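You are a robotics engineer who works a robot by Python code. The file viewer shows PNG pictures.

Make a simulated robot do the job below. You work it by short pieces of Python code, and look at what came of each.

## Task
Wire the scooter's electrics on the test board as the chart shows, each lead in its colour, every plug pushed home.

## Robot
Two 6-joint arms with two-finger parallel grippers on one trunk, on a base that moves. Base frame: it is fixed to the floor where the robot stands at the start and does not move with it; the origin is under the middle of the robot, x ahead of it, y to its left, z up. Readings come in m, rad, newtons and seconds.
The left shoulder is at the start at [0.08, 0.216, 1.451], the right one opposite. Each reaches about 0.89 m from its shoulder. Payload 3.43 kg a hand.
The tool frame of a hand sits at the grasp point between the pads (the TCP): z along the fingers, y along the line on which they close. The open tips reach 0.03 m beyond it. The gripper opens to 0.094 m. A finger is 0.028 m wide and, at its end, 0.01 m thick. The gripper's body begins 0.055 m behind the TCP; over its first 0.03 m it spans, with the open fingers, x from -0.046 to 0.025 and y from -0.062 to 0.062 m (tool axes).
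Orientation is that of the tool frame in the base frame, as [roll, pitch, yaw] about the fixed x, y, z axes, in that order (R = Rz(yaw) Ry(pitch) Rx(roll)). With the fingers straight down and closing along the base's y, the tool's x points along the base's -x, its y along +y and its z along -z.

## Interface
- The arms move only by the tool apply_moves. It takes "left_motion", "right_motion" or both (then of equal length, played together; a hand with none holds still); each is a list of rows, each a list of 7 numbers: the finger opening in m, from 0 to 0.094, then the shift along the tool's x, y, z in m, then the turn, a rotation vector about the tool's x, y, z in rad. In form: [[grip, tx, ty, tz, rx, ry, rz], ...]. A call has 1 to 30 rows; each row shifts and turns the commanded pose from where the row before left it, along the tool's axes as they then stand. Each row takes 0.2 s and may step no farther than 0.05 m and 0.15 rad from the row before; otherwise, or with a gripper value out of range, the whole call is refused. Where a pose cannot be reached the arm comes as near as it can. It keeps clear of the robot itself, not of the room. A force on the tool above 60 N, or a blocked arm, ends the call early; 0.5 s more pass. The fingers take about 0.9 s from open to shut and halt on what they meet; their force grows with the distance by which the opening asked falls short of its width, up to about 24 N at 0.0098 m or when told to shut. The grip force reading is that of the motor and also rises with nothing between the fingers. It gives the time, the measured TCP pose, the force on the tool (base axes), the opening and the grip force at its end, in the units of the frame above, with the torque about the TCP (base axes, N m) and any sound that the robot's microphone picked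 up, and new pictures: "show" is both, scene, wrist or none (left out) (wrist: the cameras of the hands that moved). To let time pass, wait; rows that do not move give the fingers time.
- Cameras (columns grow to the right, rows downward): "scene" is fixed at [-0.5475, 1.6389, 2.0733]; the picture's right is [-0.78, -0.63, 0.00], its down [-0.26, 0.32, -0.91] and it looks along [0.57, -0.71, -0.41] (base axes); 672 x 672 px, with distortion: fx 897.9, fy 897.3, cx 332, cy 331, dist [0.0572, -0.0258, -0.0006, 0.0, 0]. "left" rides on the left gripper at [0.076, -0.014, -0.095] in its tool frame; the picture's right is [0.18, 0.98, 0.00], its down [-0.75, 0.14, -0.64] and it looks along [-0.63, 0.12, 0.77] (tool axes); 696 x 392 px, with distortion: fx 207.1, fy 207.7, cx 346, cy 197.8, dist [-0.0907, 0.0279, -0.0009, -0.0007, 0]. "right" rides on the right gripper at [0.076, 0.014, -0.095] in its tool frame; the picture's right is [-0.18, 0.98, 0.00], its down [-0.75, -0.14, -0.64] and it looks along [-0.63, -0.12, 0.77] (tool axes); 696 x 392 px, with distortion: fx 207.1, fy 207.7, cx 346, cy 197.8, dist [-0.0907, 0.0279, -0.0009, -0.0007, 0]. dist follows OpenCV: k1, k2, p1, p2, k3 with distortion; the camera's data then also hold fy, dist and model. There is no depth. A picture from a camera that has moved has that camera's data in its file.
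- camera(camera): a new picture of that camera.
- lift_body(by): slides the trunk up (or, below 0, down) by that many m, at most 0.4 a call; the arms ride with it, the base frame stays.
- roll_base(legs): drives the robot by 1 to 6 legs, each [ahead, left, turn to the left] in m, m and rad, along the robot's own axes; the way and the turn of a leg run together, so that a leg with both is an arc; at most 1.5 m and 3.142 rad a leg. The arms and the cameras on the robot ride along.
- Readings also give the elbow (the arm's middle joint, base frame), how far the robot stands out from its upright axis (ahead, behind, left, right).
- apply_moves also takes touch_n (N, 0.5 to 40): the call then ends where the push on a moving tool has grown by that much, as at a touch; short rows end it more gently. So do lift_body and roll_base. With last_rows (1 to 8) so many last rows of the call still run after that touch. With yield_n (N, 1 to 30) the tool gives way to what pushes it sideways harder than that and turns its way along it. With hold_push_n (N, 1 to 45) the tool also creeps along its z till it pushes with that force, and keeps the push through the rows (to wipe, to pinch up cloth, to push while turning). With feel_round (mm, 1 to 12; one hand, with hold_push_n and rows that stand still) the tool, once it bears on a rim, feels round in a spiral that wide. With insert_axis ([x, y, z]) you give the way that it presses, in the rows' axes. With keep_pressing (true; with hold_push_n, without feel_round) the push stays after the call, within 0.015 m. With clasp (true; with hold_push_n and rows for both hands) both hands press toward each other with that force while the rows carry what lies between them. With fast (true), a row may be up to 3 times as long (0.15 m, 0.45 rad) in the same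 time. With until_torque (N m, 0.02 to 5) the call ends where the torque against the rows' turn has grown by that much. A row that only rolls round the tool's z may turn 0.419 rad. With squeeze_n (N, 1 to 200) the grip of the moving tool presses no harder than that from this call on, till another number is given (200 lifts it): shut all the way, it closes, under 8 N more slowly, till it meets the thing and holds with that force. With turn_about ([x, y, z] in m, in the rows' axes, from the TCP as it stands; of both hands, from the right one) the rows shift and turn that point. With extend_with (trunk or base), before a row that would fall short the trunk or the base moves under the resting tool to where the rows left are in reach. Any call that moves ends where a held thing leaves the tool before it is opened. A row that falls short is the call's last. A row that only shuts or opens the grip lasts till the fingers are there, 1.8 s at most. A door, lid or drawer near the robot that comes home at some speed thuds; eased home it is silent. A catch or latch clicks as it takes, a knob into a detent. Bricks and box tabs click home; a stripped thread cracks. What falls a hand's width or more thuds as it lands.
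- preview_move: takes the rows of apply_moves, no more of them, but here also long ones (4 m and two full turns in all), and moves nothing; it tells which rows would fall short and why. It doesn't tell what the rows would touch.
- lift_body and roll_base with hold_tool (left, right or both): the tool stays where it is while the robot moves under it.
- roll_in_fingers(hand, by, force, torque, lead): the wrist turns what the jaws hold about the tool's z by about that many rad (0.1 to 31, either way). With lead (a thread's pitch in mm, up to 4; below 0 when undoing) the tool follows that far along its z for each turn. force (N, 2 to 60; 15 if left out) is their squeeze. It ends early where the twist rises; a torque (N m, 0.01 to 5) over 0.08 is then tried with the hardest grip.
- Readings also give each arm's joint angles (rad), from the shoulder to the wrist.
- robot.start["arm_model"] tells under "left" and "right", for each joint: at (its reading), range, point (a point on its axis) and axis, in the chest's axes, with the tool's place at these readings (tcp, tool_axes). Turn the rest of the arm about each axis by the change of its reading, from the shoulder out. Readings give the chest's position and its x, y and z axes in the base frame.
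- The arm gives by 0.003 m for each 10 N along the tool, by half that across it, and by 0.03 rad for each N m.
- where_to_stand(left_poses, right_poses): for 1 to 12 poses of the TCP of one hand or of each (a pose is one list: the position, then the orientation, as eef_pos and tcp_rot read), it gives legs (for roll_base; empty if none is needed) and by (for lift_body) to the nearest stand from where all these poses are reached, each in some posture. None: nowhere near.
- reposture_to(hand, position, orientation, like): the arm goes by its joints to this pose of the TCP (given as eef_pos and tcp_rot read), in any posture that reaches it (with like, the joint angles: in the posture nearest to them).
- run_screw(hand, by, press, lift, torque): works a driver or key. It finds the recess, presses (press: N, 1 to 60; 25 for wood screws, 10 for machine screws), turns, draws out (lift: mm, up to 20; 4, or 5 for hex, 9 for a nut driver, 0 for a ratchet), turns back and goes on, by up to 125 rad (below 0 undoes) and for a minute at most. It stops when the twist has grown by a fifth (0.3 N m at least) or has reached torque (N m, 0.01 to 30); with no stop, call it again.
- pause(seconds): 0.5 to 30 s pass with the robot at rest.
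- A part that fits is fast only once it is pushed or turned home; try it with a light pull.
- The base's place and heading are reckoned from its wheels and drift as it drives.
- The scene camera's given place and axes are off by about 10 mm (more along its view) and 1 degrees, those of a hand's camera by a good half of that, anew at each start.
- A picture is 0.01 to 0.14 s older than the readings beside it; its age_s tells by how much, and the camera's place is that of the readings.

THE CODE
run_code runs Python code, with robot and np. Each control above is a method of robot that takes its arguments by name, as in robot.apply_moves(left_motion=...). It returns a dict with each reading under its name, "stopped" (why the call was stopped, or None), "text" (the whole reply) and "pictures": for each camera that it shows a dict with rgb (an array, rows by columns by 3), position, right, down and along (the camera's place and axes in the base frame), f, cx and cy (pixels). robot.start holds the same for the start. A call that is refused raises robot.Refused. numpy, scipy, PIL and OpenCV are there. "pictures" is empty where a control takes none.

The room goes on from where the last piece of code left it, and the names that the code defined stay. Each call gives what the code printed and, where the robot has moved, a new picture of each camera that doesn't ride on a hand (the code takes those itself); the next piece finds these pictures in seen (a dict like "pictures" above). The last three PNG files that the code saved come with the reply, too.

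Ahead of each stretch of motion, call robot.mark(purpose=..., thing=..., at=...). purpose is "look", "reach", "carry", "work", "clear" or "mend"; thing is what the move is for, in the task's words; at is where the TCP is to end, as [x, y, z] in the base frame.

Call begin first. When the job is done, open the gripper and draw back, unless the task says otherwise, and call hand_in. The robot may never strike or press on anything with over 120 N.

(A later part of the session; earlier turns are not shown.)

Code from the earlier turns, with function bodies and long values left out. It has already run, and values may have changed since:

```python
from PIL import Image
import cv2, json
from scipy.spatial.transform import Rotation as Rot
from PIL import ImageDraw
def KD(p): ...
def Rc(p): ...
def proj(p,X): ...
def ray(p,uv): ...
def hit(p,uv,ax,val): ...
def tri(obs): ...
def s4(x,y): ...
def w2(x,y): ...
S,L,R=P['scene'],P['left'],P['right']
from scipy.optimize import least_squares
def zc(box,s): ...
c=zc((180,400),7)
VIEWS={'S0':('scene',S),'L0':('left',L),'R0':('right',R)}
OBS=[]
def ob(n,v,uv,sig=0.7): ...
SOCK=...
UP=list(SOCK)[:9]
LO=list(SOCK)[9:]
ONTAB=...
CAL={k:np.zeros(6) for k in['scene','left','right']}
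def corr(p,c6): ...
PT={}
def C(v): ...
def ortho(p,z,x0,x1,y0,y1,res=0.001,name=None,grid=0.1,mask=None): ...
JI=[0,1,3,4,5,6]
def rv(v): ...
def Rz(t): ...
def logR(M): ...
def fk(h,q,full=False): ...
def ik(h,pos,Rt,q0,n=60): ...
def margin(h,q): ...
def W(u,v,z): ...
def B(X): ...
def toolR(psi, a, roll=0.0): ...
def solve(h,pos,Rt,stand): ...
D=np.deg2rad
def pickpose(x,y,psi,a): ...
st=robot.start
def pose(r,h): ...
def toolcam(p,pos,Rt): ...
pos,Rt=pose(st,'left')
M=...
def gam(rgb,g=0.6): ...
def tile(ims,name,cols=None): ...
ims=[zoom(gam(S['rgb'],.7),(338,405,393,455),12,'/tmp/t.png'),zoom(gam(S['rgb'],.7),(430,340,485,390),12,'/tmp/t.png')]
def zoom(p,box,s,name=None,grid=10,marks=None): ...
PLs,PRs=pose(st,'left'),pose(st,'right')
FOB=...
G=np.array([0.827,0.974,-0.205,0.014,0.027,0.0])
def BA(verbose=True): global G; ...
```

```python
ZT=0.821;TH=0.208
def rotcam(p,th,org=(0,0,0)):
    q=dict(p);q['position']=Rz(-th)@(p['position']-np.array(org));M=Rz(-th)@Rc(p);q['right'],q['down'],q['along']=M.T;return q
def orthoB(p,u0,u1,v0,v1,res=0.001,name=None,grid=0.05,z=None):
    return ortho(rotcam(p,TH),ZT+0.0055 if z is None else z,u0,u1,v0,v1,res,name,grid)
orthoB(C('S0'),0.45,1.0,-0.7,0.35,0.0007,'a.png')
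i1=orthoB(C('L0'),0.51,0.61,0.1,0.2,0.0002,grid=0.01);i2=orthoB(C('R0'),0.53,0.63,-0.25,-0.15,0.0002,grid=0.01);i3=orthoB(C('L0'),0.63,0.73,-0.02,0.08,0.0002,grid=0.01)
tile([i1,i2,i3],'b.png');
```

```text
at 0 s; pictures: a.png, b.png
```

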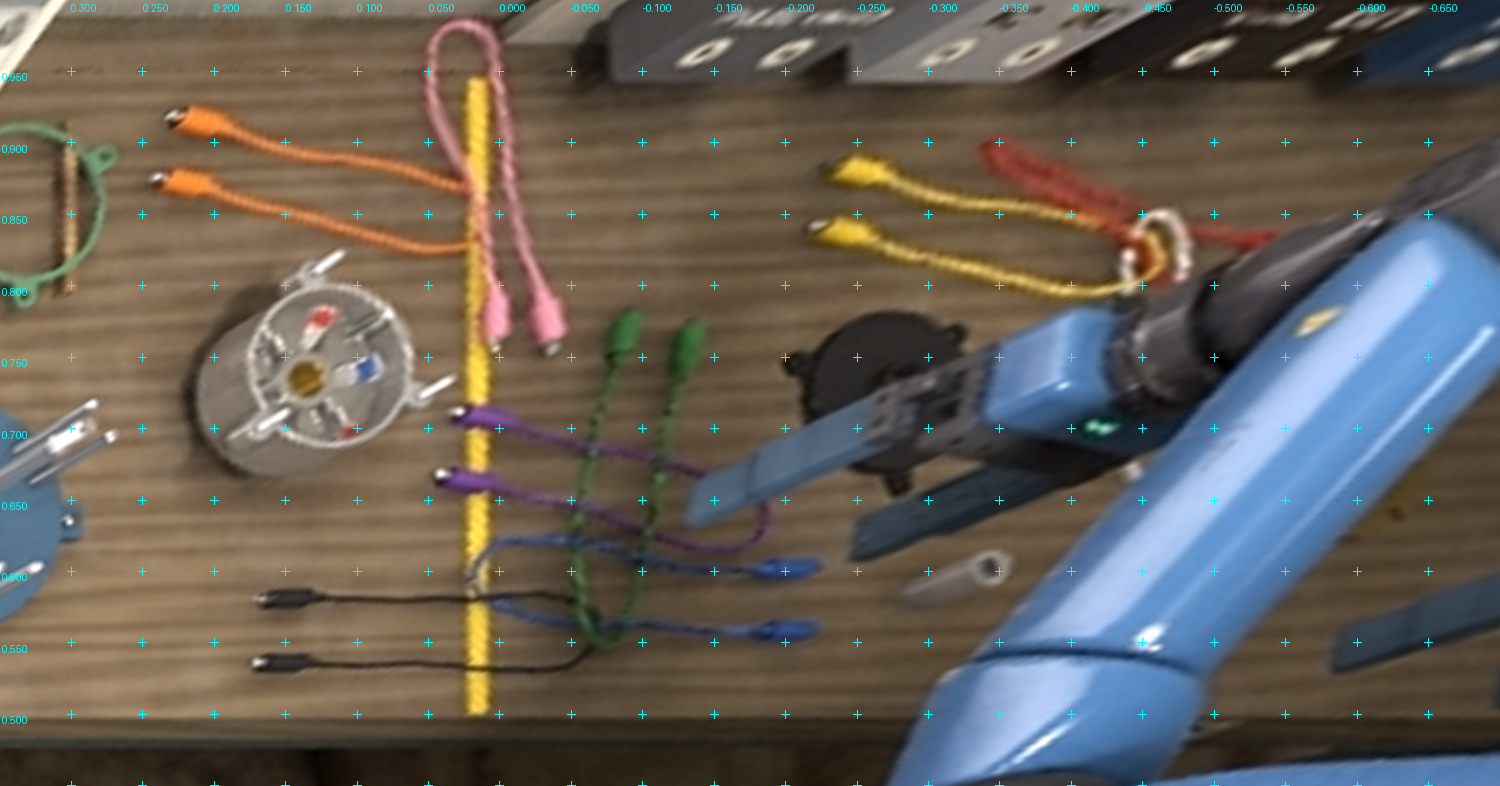

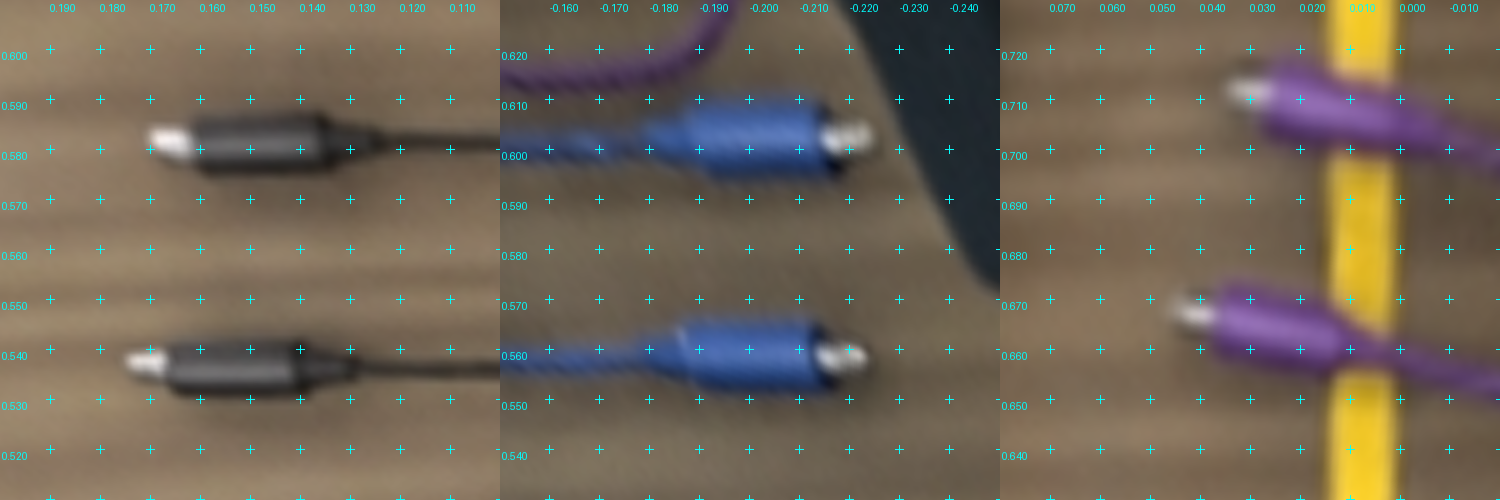

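```python
from scipy.interpolate import CubicSpline
from scipy.spatial.transform import Slerp
RP=0.006;LB=0.026;LP=0.010;FW=0.0135;FT=0.029
def grip_pose(sh,psi,a,roll=0.,depth=0.0052,marg=0.003):
    # sh: plug's shoulder centre; the finger's low corner is `depth` under the axis, its front corner `marg` behind the shoulder
    Rt=toolR(psi,a,roll);Rp=Rz(psi)@rv([roll,0,0])
    corner=sh+Rp@np.array([-(2*FW*np.cos(a)+marg),0,-depth])
    return corner-Rt@np.array([FW,0,FT]),Rt
def shoulder(u,v,hd): return W(u+LB/2*np.cos(D(hd)),v+LB/2*np.sin(D(hd)),ZT+RP)
print([B(hit(C('L0'),uv,2,ZT+RP)).round(3) for uv in (w2(178,479),w2(196,504),w2(95,368),w2(15,362))],[B(hit(C('R0'),uv,2,ZT+RP)).round(3) for uv in (w2(690,441),w2(637,448))])
PB=dict(yelO=(0.838,-0.237,80),yelI=(0.881,-0.249,65),redO=(0.79,-0.53,-97),redI=(0.835,-0.545,-97),orgI=(0.915,0.21,75),orgO=(0.873,0.22,83),wht1=(0.645,-0.457,193),wht2=(0.635,-0.508,183),pnk1=(0.778,-0.033,192),pnk2=(0.777,0.002,180))
def tab(n,h,a,zs,ubs,vbs):
    u,v,hd=PB[n];pos,Rt=grip_pose(shoulder(u,v,hd),D(hd)+TH,D(a))
    for z in zs:
        for ub in ubs:
            s=''
            for vb in vbs:
                q,e=solve(h,pos,Rt,(W(ub,vb,z),TH));s+=' %5s'%('%.2f'%margin(h,q) if e<1e-3 else '--')
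            print(n,h[0],a,z,ub,s)
vbs=np.arange(0.1,-0.51,-0.1);print(vbs)
for n in('yelO','yelI','redO','redI'): tab(n,'right',30,(1.45,1.38),(0.28,),vbs)
vbs=np.arange(0.3,-0.31,-0.1);print(vbs)
for h in('left','right'):
    for n in('orgI','orgO'): tab(n,h,30,(1.38,),(0.28,),vbs)
    tab('pnk1',h,25,(1.45,1.38),(0.28,),vbs)
vbs=np.arange(0.1,-0.51,-0.1);print(vbs)
for h in('left','right'): tab('wht1',h,25,(1.45,1.38),(0.18,0.28,),vbs)
```

```text
[array([ 0.783, -0.522,  0.827]), array([ 0.828, -0.542,  0.827]), array([ 0.64 , -0.456,  0.827]), array([ 0.634, -0.499,  0.827])] [array([ 0.642, -0.454,  0.827]), array([ 0.631, -0.504,  0.827])]
[ 0.1  0.  -0.1 -0.2 -0.3 -0.4 -0.5]
yelO r 30 1.45 0.28   0.56  0.55  0.62  0.73  0.88  0.53    --
yelO r 30 1.38 0.28   0.30  0.33  0.42  0.52  0.65  0.81  0.40
yelI r 30 1.45 0.28   0.51  0.71  0.77  0.88  0.82  0.35    --
yelI r 30 1.38 0.28   0.47  0.49  0.56  0.66  0.77  0.90    --
redO r 30 1.45 0.28   0.42  0.77  0.62  0.49  0.40  0.37  0.33
redO r 30 1.38 0.28   0.72  0.55  0.41  0.29  0.19  0.14  0.17
redI r 30 1.45 0.28     --  0.44  0.71  0.58  0.51  0.52    --
redI r 30 1.38 0.28   0.46  0.64  0.48  0.36  0.27  0.24  0.31
[ 0.3  0.2  0.1 -0.  -0.1 -0.2 -0.3]
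orgI l 30 1.38 0.28     --    --  0.54  0.52  0.59  0.69  0.77
orgO l 30 1.38 0.28     --  0.18  0.38  0.40  0.47  0.58  0.73
pnk1 l 25 1.45 0.28     --    --    --    --  0.28  0.12    --
pnk1 l 25 1.38 0.28     --    --    --  0.22  0.08  0.01    --
orgI r 30 1.38 0.28   0.61  0.73  0.66    --    --    --    --
orgO r 30 1.38 0.28   0.50  0.62  0.78    --    --    --    --
pnk1 r 25 1.45 0.28   0.24  0.06    --    --    --    --    --
pnk1 r 25 1.38 0.28   0.05  0.01    --  0.03    --    --    --
[ 0.1  0.  -0.1 -0.2 -0.3 -0.4 -0.5]
wht1 l 25 1.45 0.18     --    --    --    --    --  0.33  0.29
wht1 l 25 1.45 0.28     --    --    --    --  0.46  0.26  0.15
wht1 l 25 1.38 0.18     --    --    --    --    --  0.17  0.04
wht1 l 25 1.38 0.28     --    --    --  0.31  0.20  0.04    --
wht1 r 25 1.45 0.18     --  0.42  0.26  0.13    --    --    --
wht1 r 25 1.45 0.28   0.38  0.22  0.12  0.07    --  0.09  0.20
wht1 r 25 1.38 0.18   0.35  0.12  0.01    --    --  0.00  0.14
wht1 r 25 1.38 0.28   0.14  0.00    --    --    --    --    --
at 0 s; pictures: none, as the robot has not moved
```

```python
cur=dict(robot.start);LOG=[]
def upd(r,pr=True,hands=('left','right')):
    for k,v in r.items():
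        if k not in('pictures',): cur[k]=v
    if pr:
        s='t=%.1f stop=%s'%(r['time'],r['stopped'])
        for h in hands: s+='\n %s B=%s F(b)=%s grip=%.4f/%.1f'%(h[0],B(r[h+'_eef_pos']).round(4),B(r[h+'_contact_force']).round(1),r[h+'_grip_width'],r[h+'_grasp_force'])
        print(s)
        ex=[l for l in r['text'].split('\n') if not l.startswith(('time','left_','right_','trunk travel','robot x','stands out','chest'))]
        if ex: print(' ',ex)
    return r
def stand(): 
    return np.array(cur['chest position']),np.array(cur['chest axes']).T
def drive(ub,vb,hd=None,**k):
    hd=TH if hd is None else hd
    x,y,t=cur['robot x, y, heading'];d=Rz(-t)@(W(ub,vb,0)-np.array([x,y,0]));dt=hd-t
    if abs(dt)<0.004: dt=0.
    V=np.eye(2) if dt==0 else np.array([[np.sin(dt),np.cos(dt)-1],[1-np.cos(dt),np.sin(dt)]])/dt
    al=np.linalg.solve(V,d[:2]);print('leg',al,dt)
    r=upd(robot.roll_base(legs=[[float(al[0]),float(al[1]),float(dt)]],**k));print(cur['robot x, y, heading'],cur['chest position']);return r
def snap(c,name=None):
    p=robot.camera(camera=c)['pictures'][c]
    if name: VIEWS[name]=(c,p)
    return corr(p,CAL[c])
robot.mark(purpose='reach',thing='yellow lead',at=W(0.80,-0.47,1.0).tolist())
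r=drive(0.28,-0.2)
print(r['text'])
pl=snap('left','L1');pr=snap('right','R1');ps=snap('scene','S1')
zoom(pl,(0,0,696,392),2,'a.png',grid=50,marks=proj(pl,[PT[n] for n in SOCK]));zoom(pr,(0,0,696,392),2,'b.png',grid=50,marks=proj(pr,[PT[n] for n in SOCK]));
```

```text
leg [ 0.3035 -0.1716] 0.207
t=3.5 stop=None
 l B=[ 0.8056 -0.0632  1.0006] F(b)=[ 0.1 -1.3  0.1] grip=0.0940/0.1
 r B=[ 0.8025 -0.4752  1.    ] F(b)=[-0.   0.4  0.3] grip=0.0942/0.0
[0.3216, -0.1409, 0.211] [0.3201, -0.139, 1.4517]
time: 3.5
left_eef_pos: [0.8013, 0.1045, 1.0006]
left_tcp_rot: [3.141, 0.0, -2.933]
left_contact_force: [0.4, -1.2, 0.1]
left_wrist_torque: [-0.04, 0.04, 0.01]
left_grip_width: 0.094
left_grasp_force: 0.1
left_joint angles: [-0.173, 0.297, 0.0, 1.674, 0.0, -1.97, 0.173]
left_elbow: [0.4974, 0.0954, 1.1181]
right_eef_pos: [0.8833, -0.2992, 1.0]
right_tcp_rot: [3.141, -0.001, -2.932]
right_contact_force: [-0.1, 0.4, 0.3]
right_wrist_torque: [0.02, 0.0, 0.01]
right_grip_width: 0.0942
right_grasp_force: 0.0
right_joint angles: [0.129, 0.278, 0.0, 1.702, 0.0, -1.979, -0.129]
right_elbow: [0.5778, -0.3259, 1.1101]
trunk travel left (down, up): [-0.783, 0.057]
robot x, y, heading: [0.3216, -0.1409, 0.211]
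stands out: [0.567, 0.384, 0.371, 0.351]
chest position: [0.3201, -0.139, 1.4517]
chest axes: [[0.978, 0.2086, 0.0009], [-0.2086, 0.978, -0.0005], [-0.001, 0.0003, 1.0]]
at 4 s; pictures: scene, a.png, b.png
```

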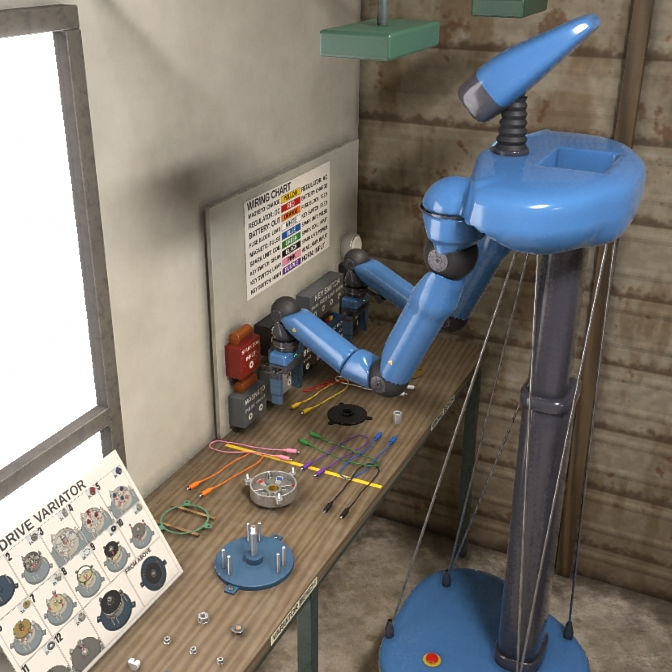

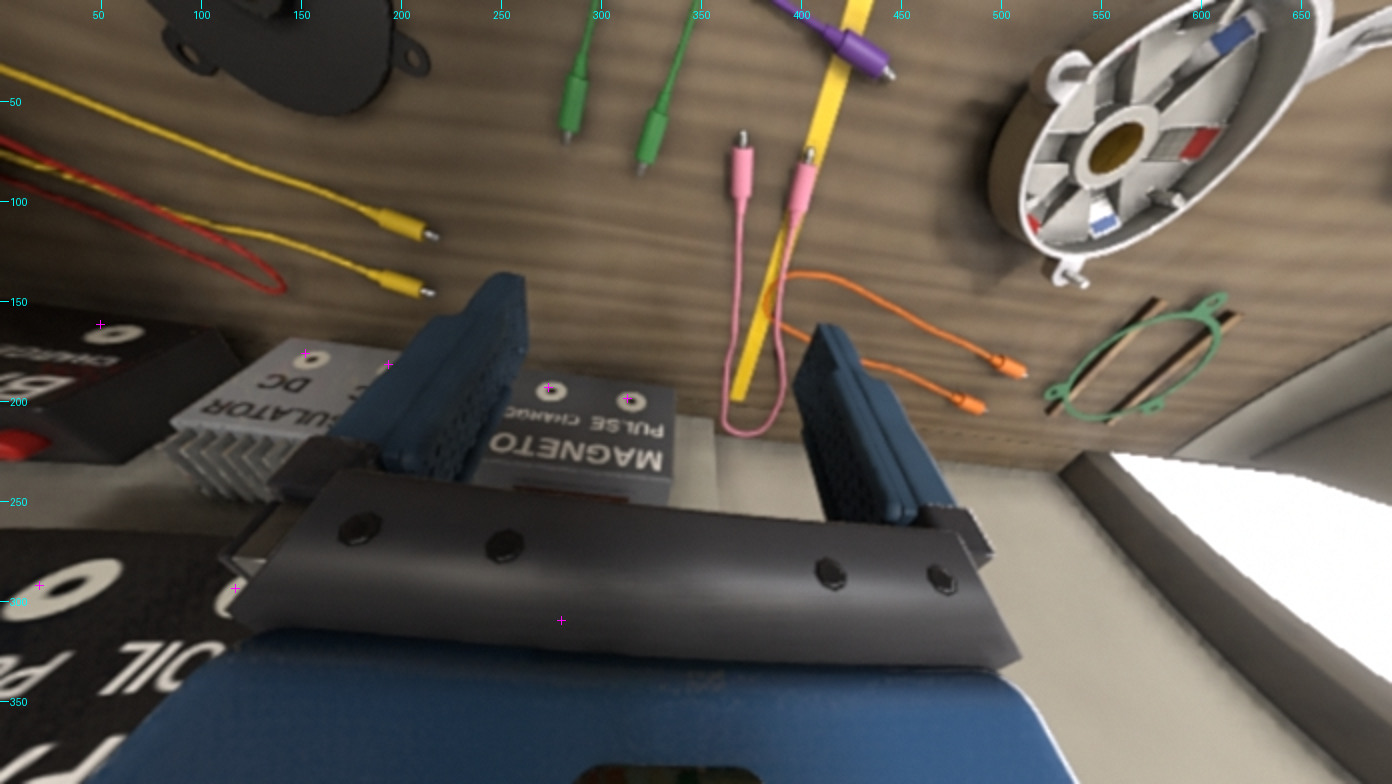

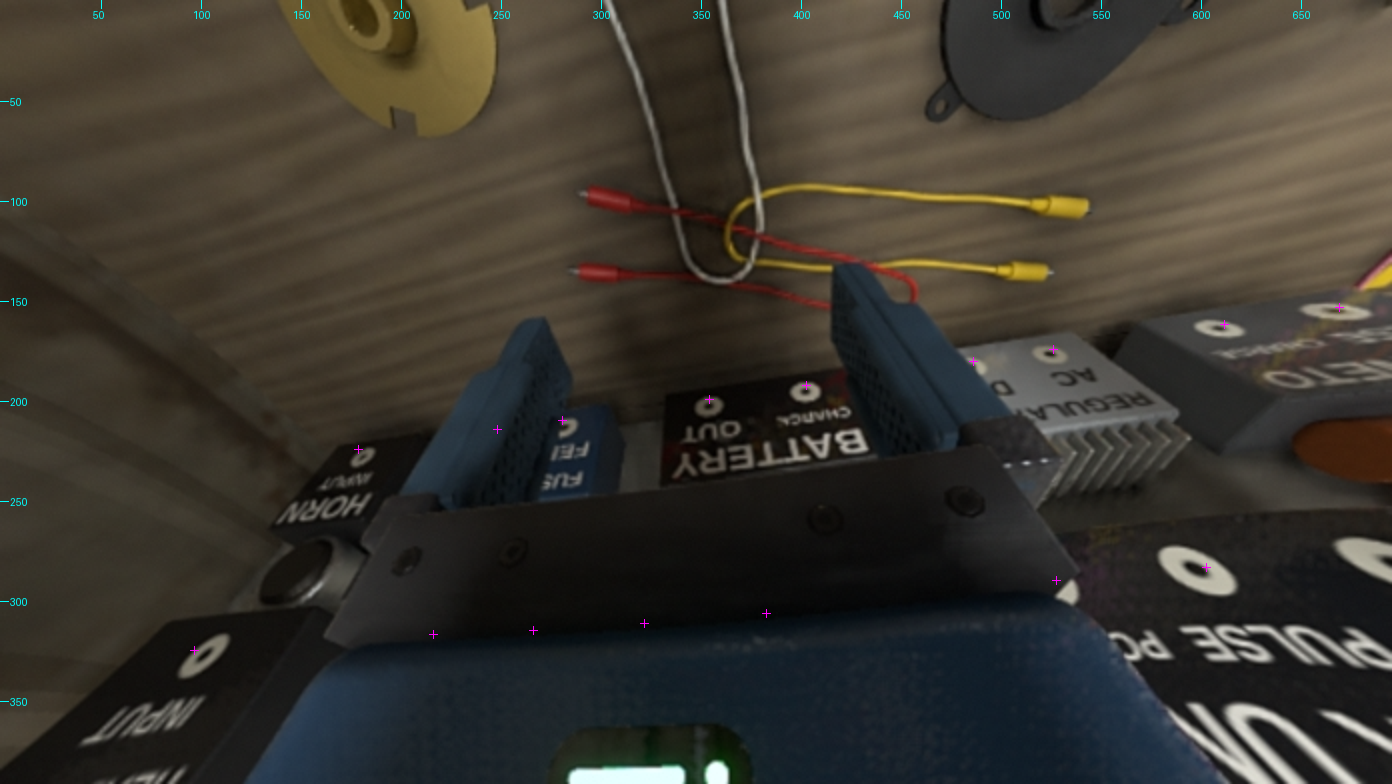

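```python
US=0.924
STD={0:np.array([TH,0.,0.]),1:np.array([TH,0.,0.])};KS=1
VST={'S0':0,'L0':0,'R0':0,'S1':0,'L1':1,'R1':1}
PT={n:B(X) for n,X in PT.items()}   # from here on in board axes (u,v,z)
def W(u,v,z): t=STD[KS];return Rz(t[0])@np.array([u,v,z])+np.array([t[1],t[2],0])
def B(X): t=STD[KS];return Rz(-t[0])@(np.array(X)-np.array([t[1],t[2],0]))
def Bv(X): return Rz(-STD[KS][0])@np.array(X)
def CB(v,cal=None,std=None):
    cal=cal or CAL;t=(std or STD)[VST[v]];return rotcam(corr(VIEWS[v][1],cal[VIEWS[v][0]]),t[0],(t[1],t[2],0))
NV=[10]
def snap(c):
    p=robot.camera(camera=c)['pictures'][c];NV[0]+=1;n=c[0].upper()+str(NV[0])
    VIEWS[n]=(c,p);VST[n]=0 if c=='scene' else KS
    if c!='scene': VP[n]=pose(cur,c)
    return n
VP={'L0':PLs,'R0':PRs,'L1':pose(cur,'left'),'R1':pose(cur,'right')}
def pj(p,X):
    Xc=(X-p['position'])@np.array([p['right'],p['down'],p['along']]).T;Dd=p['dist']
    n=Xc[...,:2]/Xc[...,2:];r2=(n**2).sum(-1);rad=1+Dd[0]*r2+Dd[1]*r2**2
    u=n[...,0]*rad+2*Dd[2]*n[...,0]*n[...,1]+Dd[3]*(r2+2*n[...,0]**2)
    v=n[...,1]*rad+Dd[2]*(r2+2*n[...,1]**2)+2*Dd[3]*n[...,0]*n[...,1]
    return np.stack([u*p['f']+p['cx'],v*p['fy']+p['cy']],-1)
def face(p,c,half=0.025,res=0.0002):
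    g=np.arange(-half,half+res/2,res);ZZ,VV=np.meshgrid(c[2]-g,c[1]-g,indexing='ij')
    uv=pj(p,np.stack([np.full(ZZ.shape,c[0]),VV,ZZ],-1)).astype('f4')
    return cv2.remap(p['rgb'],uv[...,0],uv[...,1],cv2.INTER_CUBIC)
RO,RI=0.0095,0.0033
def ring(p,c,search=0.012):
    res=0.0002;half=0.0125+search;im=face(p,c,half,res);g=im.astype('f4').mean(2)
    t=np.arange(-62,63)*res;rr=np.hypot(*np.meshgrid(t,t));T=cv2.GaussianBlur(((rr<RO)&(rr>RI)).astype('f4'),(0,0),3)
    m=cv2.matchTemplate(g,T,cv2.TM_CCOEFF_NORMED);i,j=np.unravel_index(m.argmax(),m.shape)
    X=np.array([c[0],c[1]+half-(j+62)*res,c[2]+half-(i+62)*res])
    return X,m.max(),im,(j+62,i+62)
def findsocks(v,thr=0.8,add=True,search=0.012,names=None,show=None):
    p=CB(v);out={};ims=[]
    for n in names or SOCK:
        Xc=(PT[n]-p['position'])@Rc(p)
        if Xc[2]<0.03 or np.hypot(*Xc[:2])/Xc[2]>2.1: continue
        uv=pj(p,PT[n])
        if not(8<uv[0]<688 and 8<uv[1]<384): continue
        X,sc,im,c=ring(p,PT[n],search)
        if sc>thr:
            out[n]=(X,sc)
            if add: ob(n,v,pj(p,X),0.3)
            I=Image.fromarray(im);d=ImageDraw.Draw(I);k=RO/0.0002;d.ellipse([c[0]-k,c[1]-k,c[0]+k,c[1]+k],outline=(255,0,255));d.text((2,2),n+' %.2f'%sc,fill=(0,255,255));ims.append(I)
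    print(v,'; '.join('%s %s %.2f'%(n,((X-PT[n])[1:]*1000).round(1),sc) for n,(X,sc) in out.items()))
    if show and ims: tile(ims,show,min(6,len(ims)))
    return out
findsocks('L1',show='a.png',search=0.014);findsocks('R1',show='b.png',search=0.014)
zoom(VIEWS['L1'][1],(170,0,530,215),4,'c.png');
```

```text
L1 su_pulse [7.9 0.7] 0.97; mag_pulse [3.7 2.9] 0.95; mag_charge [3.5 3.9] 0.96; reg_dc [8.5 5.9] 0.87; bat_charge [13.7  7.3] 0.93
R1 su_pulse [-4.5  0.5] 0.97; lamp_in [9.9 2.9] 0.98; mag_pulse [-4.9  2.7] 0.91; mag_charge [-6.3  3.5] 0.95; reg_ac [-5.3  4.7] 0.82; bat_charge [-2.3  6.5] 0.96; bat_out [-0.5  7.1] 0.96; horn_in [11.3 10.5] 0.93
at 4 s; pictures: a.png, b.png, c.png
```

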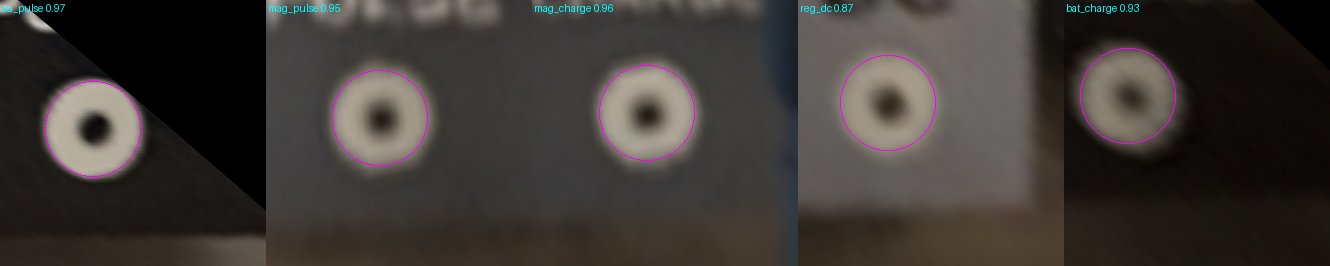

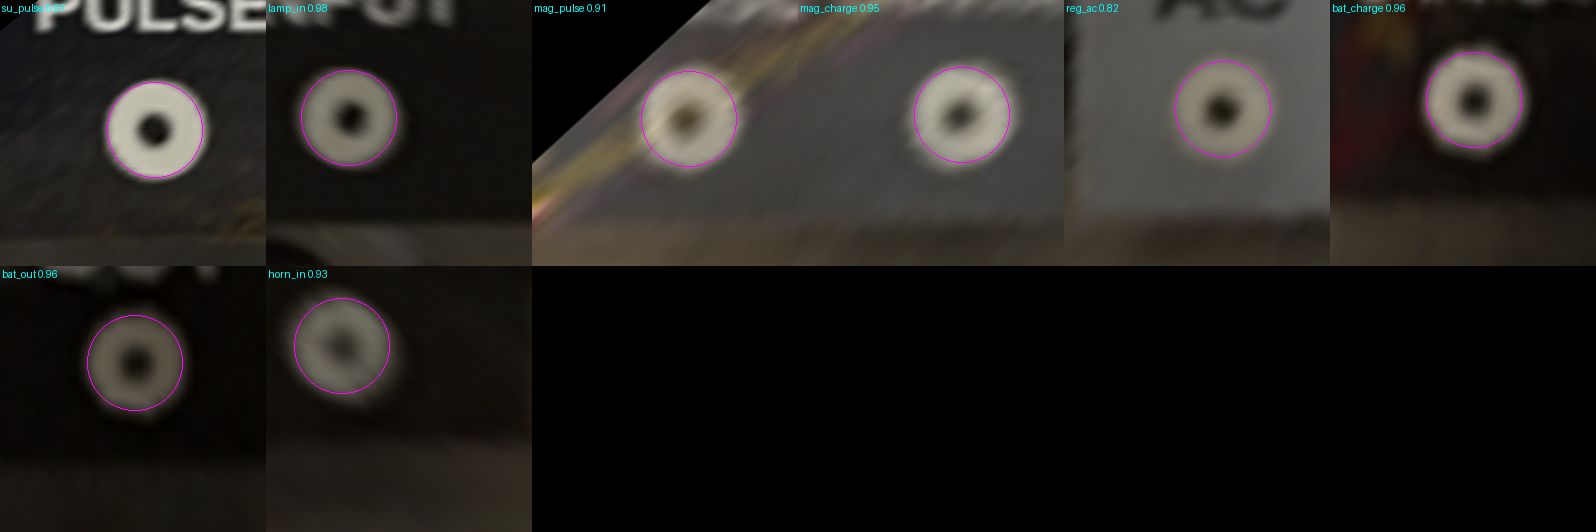

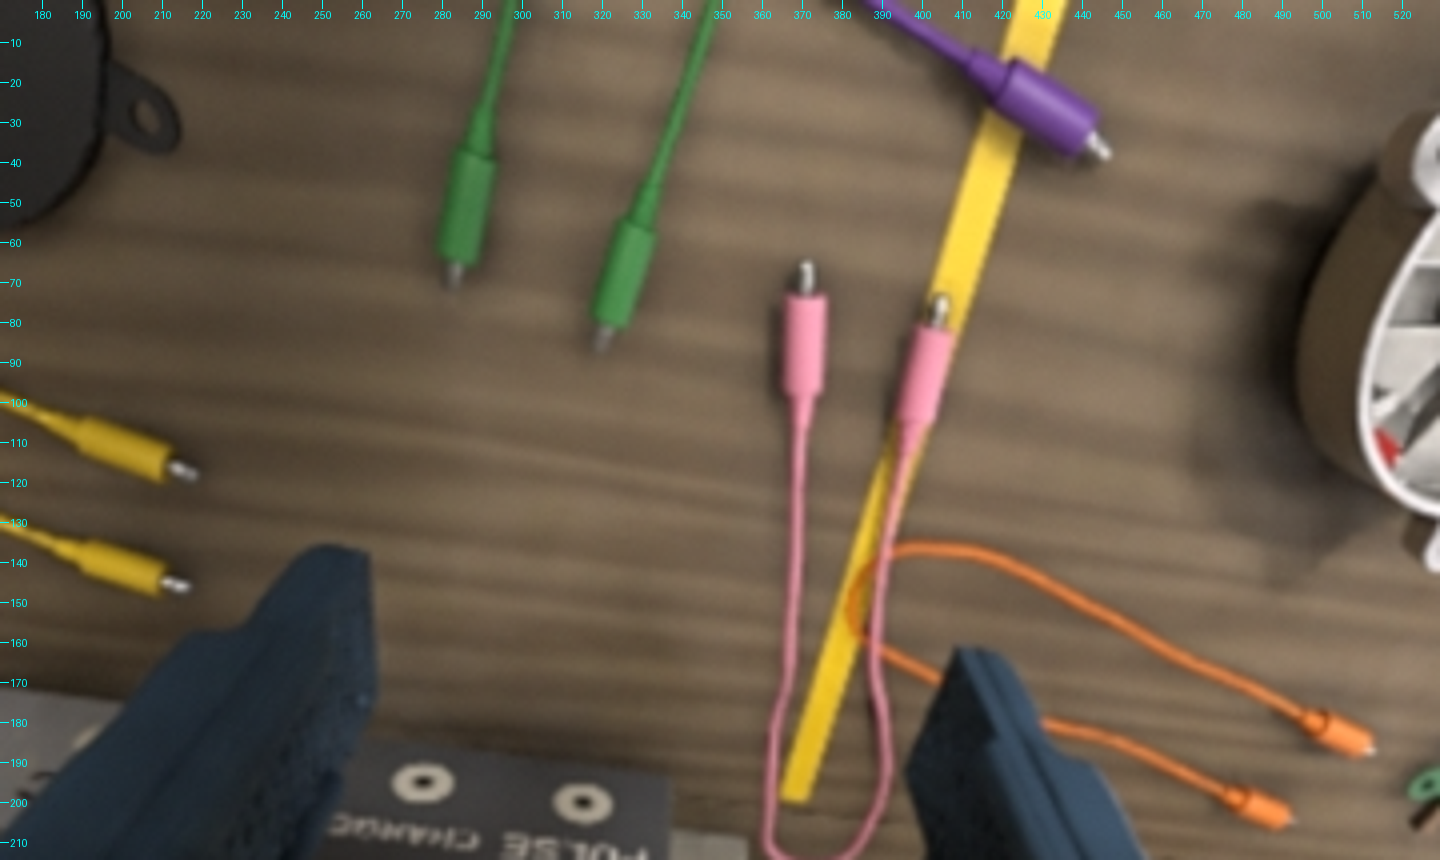

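```python
c1=zc((170,0),4)
ob('pur2','L1',c1(1110,158));ob('pnk1','L1',c1(807,261));ob('pnk2','L1',c1(942,296));ob('tapeF','L1',c1(794,802))
ob('grn1c','L1',c1(625,277));ob('grn2c','L1',c1(467,207))
ob('yelOc','L1',c1(124,450));ob('yelIc','L1',c1(122,568));ob('yelOc','R1',w2(1066,207));ob('yelIc','R1',w2(1029,271))
ob('yelOc','S0',c(884,73));ob('yelIc','S0',c(804,41))
ob('orgOc','L1',c1(1343,735));ob('orgIc','L1',c1(1263,810));ob('orgOc','S0',c(188,643));ob('orgIc','S0',c(98,595))
for n in('yelOc','yelIc','orgOc','orgIc'): ONTAB[n]=.006
RO,RI=0.0098,0.003
GP=np.array([0.821,0.0135,0.029,0.0])  # table z, finger half width, tip z, gap offset
V0=PT['mag_charge'][1]
def BA(verbose=True,thr=1.0):
    global GP,ZT,TH
    names=sorted({o[0] for o in OBS});ks=sorted(STD)
    for n in names:
        if n not in PT:
            oo=[(CB(o[1]),o[2]) for o in OBS if o[0]==n]
            PT[n]=tri(oo)[0] if len(oo)>1 else hit(oo[0][0],oo[0][1],2,GP[0]+.006)
    x0=np.concatenate([CAL['scene'],CAL['left'],CAL['right'],GP]+[STD[k] for k in ks]+[PT[n] for n in names]);ix={n:i for i,n in enumerate(names)};o0=22+3*len(ks)
    byv={}
    for o in OBS: byv.setdefault(o[1],[]).append(o)
    A={v:([ix[o[0]] for o in oo],np.array([o[2] for o in oo]),np.array([o[3] for o in oo])[:,None]) for v,oo in byv.items()}
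    RC={v:Rc(VIEWS[v][1]) for v in set(byv)|{o[0] for o in FOB}}
    def f(x,det=False):
        cal=dict(scene=x[:6],left=x[6:12],right=x[12:18]);g=x[18:22];std={k:x[22+3*i:25+3*i] for i,k in enumerate(ks)};X=x[o0:].reshape(-1,3)
        dR={k:rv(c[3:]) for k,c in cal.items()};Q={}
        for v in RC:
            cn,p=VIEWS[v];q=dict(p);q['position']=p['position']+RC[v]@cal[cn][:3];q['right'],q['down'],q['along']=(RC[v]@dR[cn]).T;Q[v]=q
        XO={k:X@Rz(t[0]).T+np.array([t[1],t[2],0]) for k,t in std.items()}
        r=[];Dd=[]
        for v,(ii,uv,sg) in A.items():
            e=pj(Q[v],XO[VST[v]][ii])-uv;r.append((e/sg).ravel())
            if det: Dd+=[(o[0],v,ee) for o,ee in zip(byv[v],e)]
        for v,(pos,Rt),sx,y,uv in FOB:
            e=pj(Q[v],pos+Rt@np.array([sx*g[1],y+np.sign(y)*g[3],g[2]]))-uv
            r.append(e/0.6);Dd.append(('fing',v,e))
        if det: return Dd
        r.append(cal['scene']/np.array([.01,.01,.02,.015,.015,.015]))
        for h in('left','right'): r.append(cal[h]/np.array([.004,.004,.006,.008,.008,.008]))
        r.append([(X[ix[n],2]-g[0]-h)/.001 for n,h in ONTAB.items() if n in ix])
        r.append([(X[ix[n],0]-US)/.0001 for n in SOCK]);r.append([(X[ix['mag_charge'],1]-V0)/.0001])
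        r.append([(X[ix[n],2]-X[ix[gr[0]],2])/.0003 for gr in(UP,LO) for n in gr[1:]])
        r.append([g[3]/.001,(g[2]-.03)/.004])
        for k0,k1 in zip(ks,ks[1:]): r.append((std[k1]-std[k0])/np.array([.02,.02,.02]))
        return np.concatenate(r)
    s=least_squares(f,x0,loss='soft_l1',x_scale=0.01,max_nfev=40)
    x=s.x;CAL['scene'],CAL['left'],CAL['right']=x[:6],x[6:12],x[12:18];GP=x[18:22];ZT=GP[0]
    for i,k in enumerate(ks): STD[k]=x[22+3*i:25+3*i]
    TH=STD[KS][0]
    for n in names: PT[n]=x[o0:].reshape(-1,3)[ix[n]]
    if verbose:
        print('cost %.1f'%s.cost,'L',CAL['left'],'R',CAL['right'],'GP',GP,'STD',STD[KS],'rows',PT['mag_charge'][2].round(4),PT['coil_in'][2].round(4))
        print(' res',[(n,v,e.round(1).tolist()) for n,v,e in f(x,True) if np.abs(e).max()>thr])
BA();print(STD)
OBS[:]=[o for o in OBS if not(o[0] in SOCK and o[1] in('L1','R1'))]
findsocks('L1',search=0.005,thr=0.85);findsocks('R1',search=0.005,thr=0.85);BA()
print({n:PT[n][1].round(4) for n in SOCK});print({n:PT[n] for n in('yelOc','yelIc')})
```

```text
cost 22.0 L [ 0.0078  0.0005  0.0049 -0.0002  0.0001  0.0116] R [-0.0001  0.0026  0.0028 -0.007   0.0045  0.0057] GP [0.8217 0.0135 0.0289 0.0006] STD [ 0.2125  0.0047 -0.0017] rows 0.868 1.0186
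 res [('grn1c', 'R0', [1.5, -0.7]), ('grn1c', 'S0', [1.0, 0.4]), ('grn2c', 'S0', [1.3, 0.8])]
{0: array([ 0.2093,  0.0011, -0.0033]), 1: array([ 0.2125,  0.0047, -0.0017])}
L1 su_pulse [0.1 0.1] 0.96; mag_pulse [-0.1 -0.1] 0.94; mag_charge [-0.1 -0.1] 0.95; bat_charge [0.3 0.1] 0.92
R1 su_pulse [-0.1  0.1] 0.97; lamp_in [-0.1  0.1] 0.96; mag_pulse [ 0.1 -0.1] 0.91; mag_charge [ 0.1 -0.1] 0.94; bat_charge [ 0.1 -0.1] 0.95; bat_out [-0.1 -0.1] 0.95; horn_in [0.1 0.1] 0.92
cost 21.8 L [ 0.0078  0.0005  0.0049 -0.0003  0.      0.0114] R [-0.0001  0.0026  0.0028 -0.0073  0.0042  0.0058] GP [0.8216 0.0135 0.0289 0.0006] STD [ 0.2126  0.0048 -0.0018] rows 0.868 1.0187
 res [('grn1c', 'R0', [1.5, -0.7]), ('grn1c', 'S0', [1.0, 0.4]), ('grn2c', 'S0', [1.3, 0.8])]
{'coil_in': np.float64(-0.0892), 'su_coil': np.float64(-0.2223), 'su_pulse': np.float64(-0.2805), 'su_power': np.float64(-0.3386), 'ks_spark': np.float64(-0.4656), 'ks_feed': np.float64(-0.5225), 'ks_lamp': np.float64(-0.5788), 'ks_horn': np.float64(-0.6351), 'lamp_in': np.float64(-0.7877), 'mag_pulse': np.float64(-0.0773), 'mag_charge': np.float64(-0.1336), 'reg_ac': np.float64(-0.2434), 'reg_dc': np.float64(-0.2996), 'bat_charge': np.float64(-0.4162), 'bat_out': np.float64(-0.4866), 'fuse_feed': np.float64(-0.5999), 'fuse_load': np.float64(-0.6552), 'horn_in': np.float64(-0.788)}
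{'yelOc': array([ 0.8366, -0.2363,  0.828 ]), 'yelIc': array([ 0.8787, -0.247 ,  0.8281])}
at 4 s; pictures: none, as the robot has not moved
```

```python
from scipy.optimize import minimize
ANG=np.linspace(0,2*np.pi,24,endpoint=False)
def cyl(sh,d,s0,s1,r):
    e1=np.cross(d,[0,0,1.]);e1/=np.linalg.norm(e1);e2=np.cross(d,e1);c=r*(np.outer(np.cos(ANG),e1)+np.outer(np.sin(ANG),e2))
    return np.vstack([sh+s0*d+c,sh+s1*d+c])
def hull(p,X): return cv2.convexHull(pj(p,X).astype('f4'))[:,0]
def sil(p,parts,box,ss=6,blur=0.8):
    M=np.zeros(((box[3]-box[1])*ss,(box[2]-box[0])*ss),'u1')
    for X in parts: cv2.fillConvexPoly(M,np.round(((hull(p,X)-box[:2]+.5)*ss-.5)*16).astype('i4'),255,cv2.LINE_AA,4)
    M=cv2.resize(M.astype('f4')/255,(box[2]-box[0],box[3]-box[1]),interpolation=cv2.INTER_AREA)
    return cv2.GaussianBlur(M,(0,0),blur) if blur else M
def dirv(hd,pitch=0.): return np.array([np.cos(hd)*np.cos(pitch),np.sin(hd)*np.cos(pitch),np.sin(pitch)])
def plugparts(sh,d,lb=None,rp=None):
    lb=lb or LB;rp=rp or RP
    return [cyl(sh,d,-lb,0,rp),cyl(sh,d,-lb-0.010,-lb,0.0032),cyl(sh,d,-lb-0.025,-lb,0.0018)]
def overlay(p,sh,d,s=6,half=35,extra=None,g=0.8):
    c=pj(p,sh-d*0.01);box=[int(c[0])-half,int(c[1])-half,int(c[0])+half,int(c[1])+half]
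    im=zoom(gam(p['rgb'],g),box,s,marks=extra);dr=ImageDraw.Draw(im)
    for X in(cyl(sh,d,-LB,0,RP),cyl(sh,d,0,LP,0.002)):
        h=(hull(p,X)-box[:2]+.5)*s;dr.line([tuple(t) for t in np.vstack([h,h[:1]])],fill=(0,255,255))
    return im
def fitplug(v,u0,v0,hd0,size=False,span=0.004,half=35):
    # start: body centre and heading in degrees; gives shoulder point and heading (board axes)
    p=CB(v);z=ZT+RP;x=np.array([u0,v0,D(hd0)]+([LB,RP] if size else []))
    def geo(x): d=dirv(x[2]);lb=x[3] if size else LB;return np.array([x[0],x[1],z])+d*lb/2,d
    for it in range(2):
        sh,d=geo(x);big=cyl(sh,d,-LB-0.012,0.008,RP+0.007);h=hull(p,big)
        box=np.r_[np.maximum(np.floor(h.min(0))-2,0),np.minimum(np.ceil(h.max(0))+2,[696,392])].astype(int)
        m=sil(p,[big],box,blur=0)>0.5
        if it: m&=~((sil(p,[cyl(sh,d,0.0005,LP+.002,0.003)],box,blur=0)>0.3))
        I=p['rgb'][box[1]:box[3],box[0]:box[2]].astype('f4')[m];F=np.c_[I/255,np.ones(len(I))];Qm,_=np.linalg.qr(F)
        def cost(x):
            sh,d=geo(x);al=sil(p,plugparts(sh,d,*(x[3:] if size else ())),box)[m];r=al-Qm@(Qm.T@al)
            return (r@r)/(al.var()*len(al)+1e-6)
        sc=np.array([.001,.001,.05]+([.001,.0004] if size else []))
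        if it==0:
            c=[x+np.r_[a,b,np.zeros(len(x)-2)] for a in(-span,0,span) for b in(-span,0,span)];x=min(c,key=cost)
        s=minimize(lambda y:cost(x+y*sc),np.zeros(len(x)),method='Nelder-Mead',options=dict(initial_simplex=np.vstack([np.zeros(len(x)),np.eye(len(x))*1.5]),xatol=.03,fatol=1e-4));x=x+s.x*sc
    sh,d=geo(x);print(v,'centre',x[:2].round(4),'hd %.1f'%np.degrees(x[2]),'sh',sh.round(4),'cost %.3f'%s.fun,x[3:])
    return sh,x[2],overlay(p,sh,d,half=half,s=max(2,210//half))
ims=[]
for a_ in[('L1',.8366,-.2363,80),('R1',.8366,-.2363,80),('L1',.8787,-.247,82),('R1',.8787,-.247,82),('L1',.768,-.088,-12),('L1',.758,-.132,-12),('L1',.778,-.033,192),('L1',.709,.013,78)]:
    ims.append(fitplug(*a_,size=True,half=26)[2])
tile(ims,'a.png',4);
```

```text
L1 centre [ 0.8364 -0.2363] hd 73.9 sh [ 0.8395 -0.2253  0.8276] cost 0.019 [0.023  0.0055]
R1 centre [ 0.8363 -0.238 ] hd 75.5 sh [ 0.8394 -0.2261  0.8276] cost 0.017 [0.0245 0.0053]
L1 centre [ 0.8791 -0.2473] hd 75.3 sh [ 0.8819 -0.2366  0.8276] cost 0.022 [0.0221 0.0053]
R1 centre [ 0.8793 -0.2483] hd 76.5 sh [ 0.882  -0.2369  0.8276] cost 0.015 [0.0234 0.0053]
L1 centre [ 0.7642 -0.0844] hd -13.0 sh [ 0.7766 -0.0873  0.8276] cost 0.014 [0.0254 0.0054]
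L1 centre [ 0.7551 -0.1279] hd -11.7 sh [ 0.7674 -0.1304  0.8276] cost 0.016 [0.0251 0.0054]
L1 centre [ 0.7733 -0.0299] hd 190.8 sh [ 0.7611 -0.0323  0.8276] cost 0.020 [0.0249 0.0056]
L1 centre [0.7067 0.017 ] hd 77.1 sh [0.7094 0.0289 0.8276] cost 0.028 [0.0243 0.0054]
at 4 s; pictures: a.png
```

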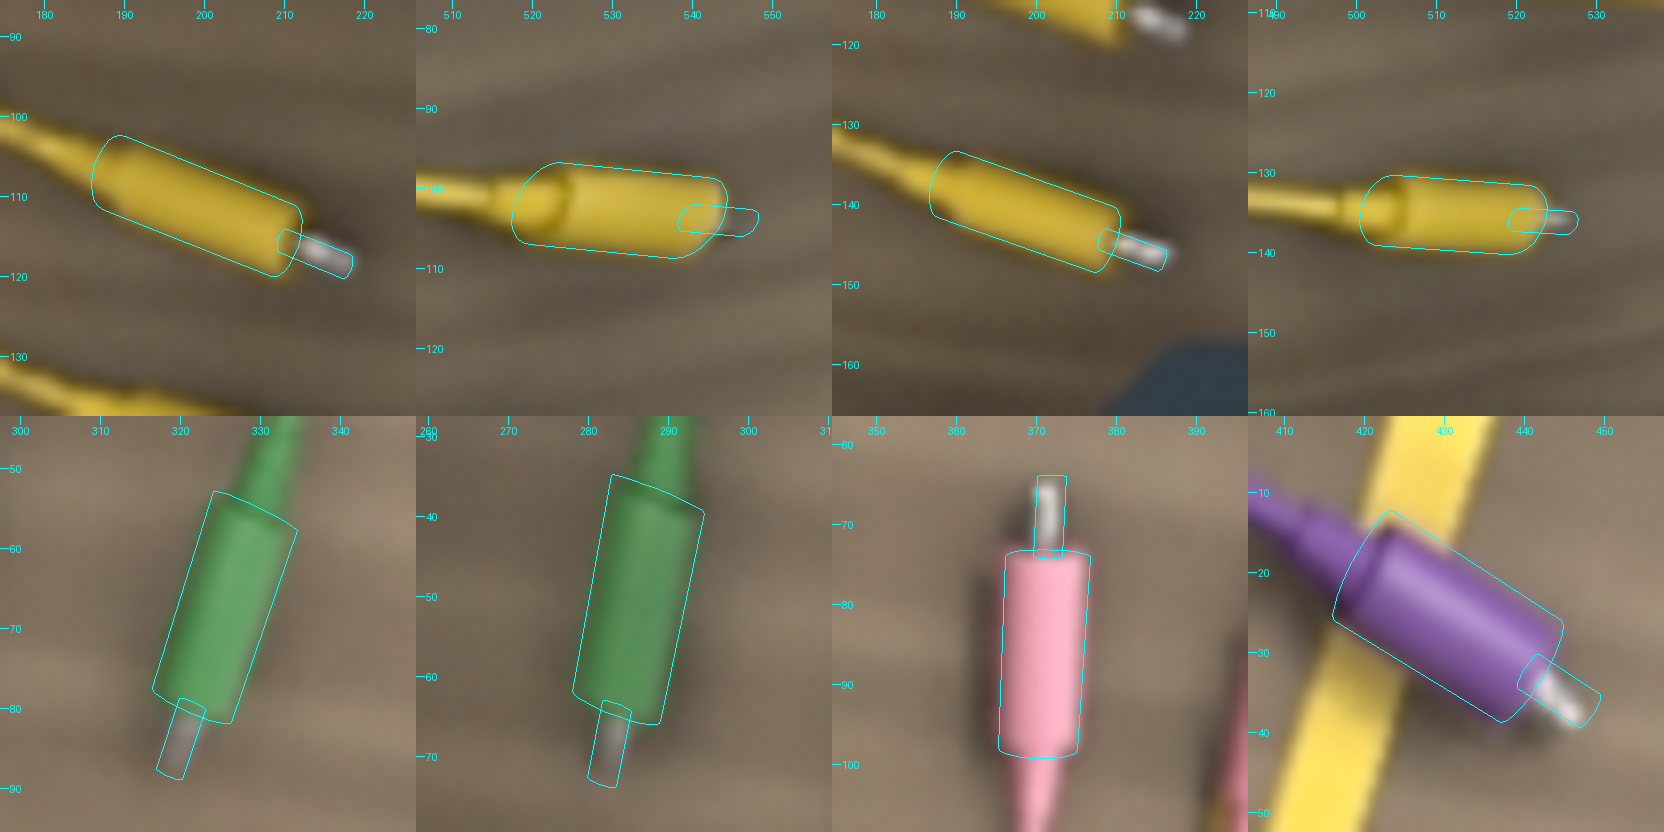

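```python
from scipy.interpolate import PchipInterpolator
RP=0.0055;LB=0.025;LP=0.009
for n in ONTAB:
    if ONTAB[n]: ONTAB[n]=RP
M0=toolR(0,0)
def k6(pos,Rt,hint=0.):
    e=Rot.from_matrix(Rz(-STD[KS][0])@Rt@M0.T).as_euler('ZXY');ps=e[0]+2*np.pi*np.round((hint-e[0])/(2*np.pi))
    return np.r_[B(pos),ps,-e[2],e[1]]
HD={'left':0.,'right':0.}
def now(h): return k6(*pose(cur,h),HD[h])
def kR(k): return toolR(k[3],k[4],k[5])
def kW(k): return W(*k[:3]),Rz(STD[KS][0])@kR(k)
def K(sh,hd,a,roll=0.,depth=0.005,marg=0.0025):
    pos,_=grip_pose(np.array(sh,float),D(hd),D(a),D(roll),depth,marg);return np.r_[pos,D(hd),D(a),D(roll)]
def off(k,du=0,dv=0,dz=0,back=0):
    k=np.array(k);k[:3]+=np.array([du,dv,dz])-back*kR(k)[:,2];return k
def curve(keys):
    keys=np.array(keys);d=np.diff(keys,axis=0)
    s=np.r_[0,np.cumsum(np.maximum(np.maximum(np.linalg.norm(d[:,:3],axis=1)/0.04,np.linalg.norm(d[:,3:],axis=1)/0.13),1e-3))]
    f=PchipInterpolator(s,keys,axis=0);ss=np.linspace(0,s[-1],400);kk=f(ss);d=np.diff(kk,axis=0)
    Rs=Rot.from_matrix([kR(k) for k in kk]);an=(Rs[:-1].inv()*Rs[1:]).magnitude()
    L_=np.r_[0,np.cumsum(np.maximum(np.linalg.norm(d[:,:3],axis=1)/0.04,an/0.135)+1e-9)]
    return (lambda t:f(np.interp(t*L_[-1],L_,ss))),L_[-1]
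def prof(n):
    w=np.ones(n);
    if n>=5: w[0]=.45;w[-1]=.35;w[-2]=.75;w[1]=.85
    elif n>=3: w[0]=.6;w[-1]=.5
    return np.cumsum(w)/w.sum(),w.sum()
def gpts(g):
    o=g/2
    P_=[[x,y,z] for x in(-FW,FW) for y in(-o,o,-o-.01,o+.01) for z in(FT,)]+[[x,y,z] for x in(-.014,.014) for y in(-o-.016,o+.016) for z in(0.005,-.05)]
    Bd=[[x,y,z] for x in(-.03,.025) for y in(-.052,0,.052) for z in(-.055,-.085,-.11)]+[[-.046,y,z] for y in(-.03,.03) for z in(-.055,-.085)]
    Cm=[[.076+dx,y,-.095+dz] for dx,dz in((.015,0),(0,.02),(-.01,.02)) for y in(-.03,.03)]
    return np.array(P_),np.array(Bd),np.array(Cm)
OBJ=[('housing',.72,.157,.085,.065),('disc',.72,-.27,.065,.022),('bush',.587,-.295,.013,.034),('fixture',.60,.41,.10,.10),('ydisc',.68,-.60,.06,.025),('gasket',.86,.33,.06,.01)]
def clear(X):
    best=(9,'')
    def bx_(lo,hi): d=np.maximum(np.array(lo)-X,X-np.array(hi));return (np.linalg.norm(np.maximum(d,0),axis=1)+np.minimum(d.max(1),0)).min()
    c=[(bx_([.495,-1,0.75],[2,2,ZT]),'table'),(bx_([US,-.84,.843],[2,-.04,.945]),'lowbox'),(bx_([US+.006,-.84,.94],[2,-.04,1.0]),'deco'),(bx_([US,-.84,.99],[2,-.04,1.17]),'upbox'),(bx_([.98,-2,0],[2,2,2]),'wall'),(bx_([-1,-2,0],[2,-.91,2]),'rwall')]
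    for n,u,v,r,hh in OBJ:
        d=np.c_[np.hypot(X[:,0]-u,X[:,1]-v)-r,X[:,2]-ZT-hh];c.append(((np.linalg.norm(np.maximum(d,0),axis=1)+np.minimum(d.max(1),0)).min(),n))
    return c
def qnow(h): return np.array(cur[h+'_joint angles'])[JI]
def armsph(h,q,cp,cR):
    p,Rt,pts,_=fk(h,q,True);S_=[(pts[1]+(pts[2]-pts[1])*t,.06) for t in(0,.33,.66,1)]+[(pts[3]+(pts[4]-pts[3])*t,.048) for t in(0,.25,.5,.75,1)]+[(p-Rt[:,2]*t,r) for t,r in((.15,.04),(.085,.06),(.03,.03),(-.015,.02))]+[(p+Rt@np.array([.076,0,-.095]),.025)]
    return np.array([B(cp+cR@x) for x,_ in S_]),np.array([r for _,r in S_])
def check(paths,grips,q0=None,stnd=None,quiet=False):
    cp,cR=stnd or stand();SP={};n=max(len(p) for p in paths.values());ok=True;QE={}
    for h in('left','right'):
        q=q0[h] if q0 else qnow(h)
        if h not in paths: SP[h]=[armsph(h,q,cp,cR)]*n;QE[h]=q;continue
        SP[h]=[];me=0;mm=9;dq=0;cl={}
        for i,k in enumerate(paths[h]):
            pos,Rt=kW(k);q1,e=ik(h,cR.T@(pos-cp),cR.T@Rt,q);dq=max(dq,np.abs(q1-q).max());q=q1;me=max(me,e);mm=min(mm,margin(h,q));SP[h].append(armsph(h,q,cp,cR))
            for nm,X in zip(('fing','body','cam'),gpts(grips[h])):
                for d,o in clear(k[:3]+X@kR(k).T):
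                    if d<cl.get((nm,o),(.015,))[0]: cl[(nm,o)]=(round(float(d),4),i)
            for d,o in clear(SP[h][-1][0][:10]):
                if d-.055<cl.get(('arm',o),(.015,))[0]: cl[('arm',o)]=(round(float(d-.055),4),i)
        if not quiet: print(h,'rows',len(paths[h]),'ikerr %.4f margin %.2f dq %.2f'%(me,mm,dq),'q',q.round(2),cl)
        ok&=me<0.004 and all(d[0]>-0.0035 for d in cl.values());QE[h]=q
    dd=min((np.linalg.norm(a[0][:,None]-b[0][None],axis=2)-a[1][:,None]-b[1][None]).min() for a,b in zip(SP['left'],SP['right']))
    if not quiet: print(' arms apart %.3f'%dd)
    return ok and dd>0.0,QE
def mkpaths(keys,slow=1.,nmin=1,start=None):
    cv={h:curve([start[h] if start else now(h)]+list(k)) for h,k in keys.items()};Lm=max(c[1] for c in cv.values())*slow;n=nmin
    while prof(n)[1]<Lm: n+=1
    return {h:[c[0](t) for t in prof(n)[0]] for h,c in cv.items()}
def torows(h,path,g,k0=None):
    p,Rt=pose(cur,h) if k0 is None else kW(k0);rows=[]
    for i,k in enumerate(path):
        p1,R1=kW(k);rows.append([float(g[i] if np.ndim(g) else g)]+(Rt.T@(p1-p)).tolist()+logR(Rt.T@R1).tolist());p,Rt=p1,R1
    return rows
GR={'left':0.094,'right':0.094}
def move(keys,grip={},slow=1.,nmin=1,dry=False,force=False,still=0,**kw):
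    paths=mkpaths(keys,slow,nmin);g={h:grip.get(h,GR[h]) for h in keys}
    ok,_=check(paths,{h:max(g[h],.011) for h in g})
    if dry: return paths
    if not(ok or force): raise Exception('check failed')
    n=len(next(iter(paths.values())));parts=np.array_split(np.arange(n),(n+still+29)//30)
    for j,ix in enumerate(parts):
        a={h+'_motion':torows(h,[paths[h][i] for i in ix],g[h])+([[g[h],0,0,0,0,0,0]]*still if j==len(parts)-1 else []) for h in keys}
        r=robot.apply_moves(**a,**kw);upd(r,hands=list(keys))
        for h in keys: GR[h]=g[h];HD[h]=paths[h][ix[-1]][3]
        if r['stopped']: break
    for h in keys:
        e=now(h)-paths[h][-1];print('  err mm',(e[:3]*1000).round(1),'deg',np.degrees(e[3:]).round(2))
    return r
def mark(p,t,k): robot.mark(purpose=p,thing=t,at=[float(x) for x in W(*k[:3])])
shY=np.array([0.8395,-0.2255,ZT+RP]);kg=K(shY,75,30);kp=off(kg,dz=0.02,back=0.02)
kL=K([0.72,0.10,0.98],0,25)
P_=move({'right':[off(kp,dz=.03,back=.03),kp],'left':[kL]},{'right':0.03},dry=True)
print(robot.preview_move(right_motion=torows('right',P_['right'],.03),left_motion=torows('left',P_['left'],.094))['text'])
```

```text
left rows 14 ikerr 0.0000 margin 0.04 dq 0.06 q [ 0.34 -0.22  2.23  0.14 -1.6  -0.3 ] {}
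right rows 14 ikerr 0.0000 margin 0.05 dq 0.12 q [-0.12  0.27  1.28  0.49 -1.36 -1.24] {}
 arms apart 0.292
every row is in reach
at 4 s; pictures: scene
```

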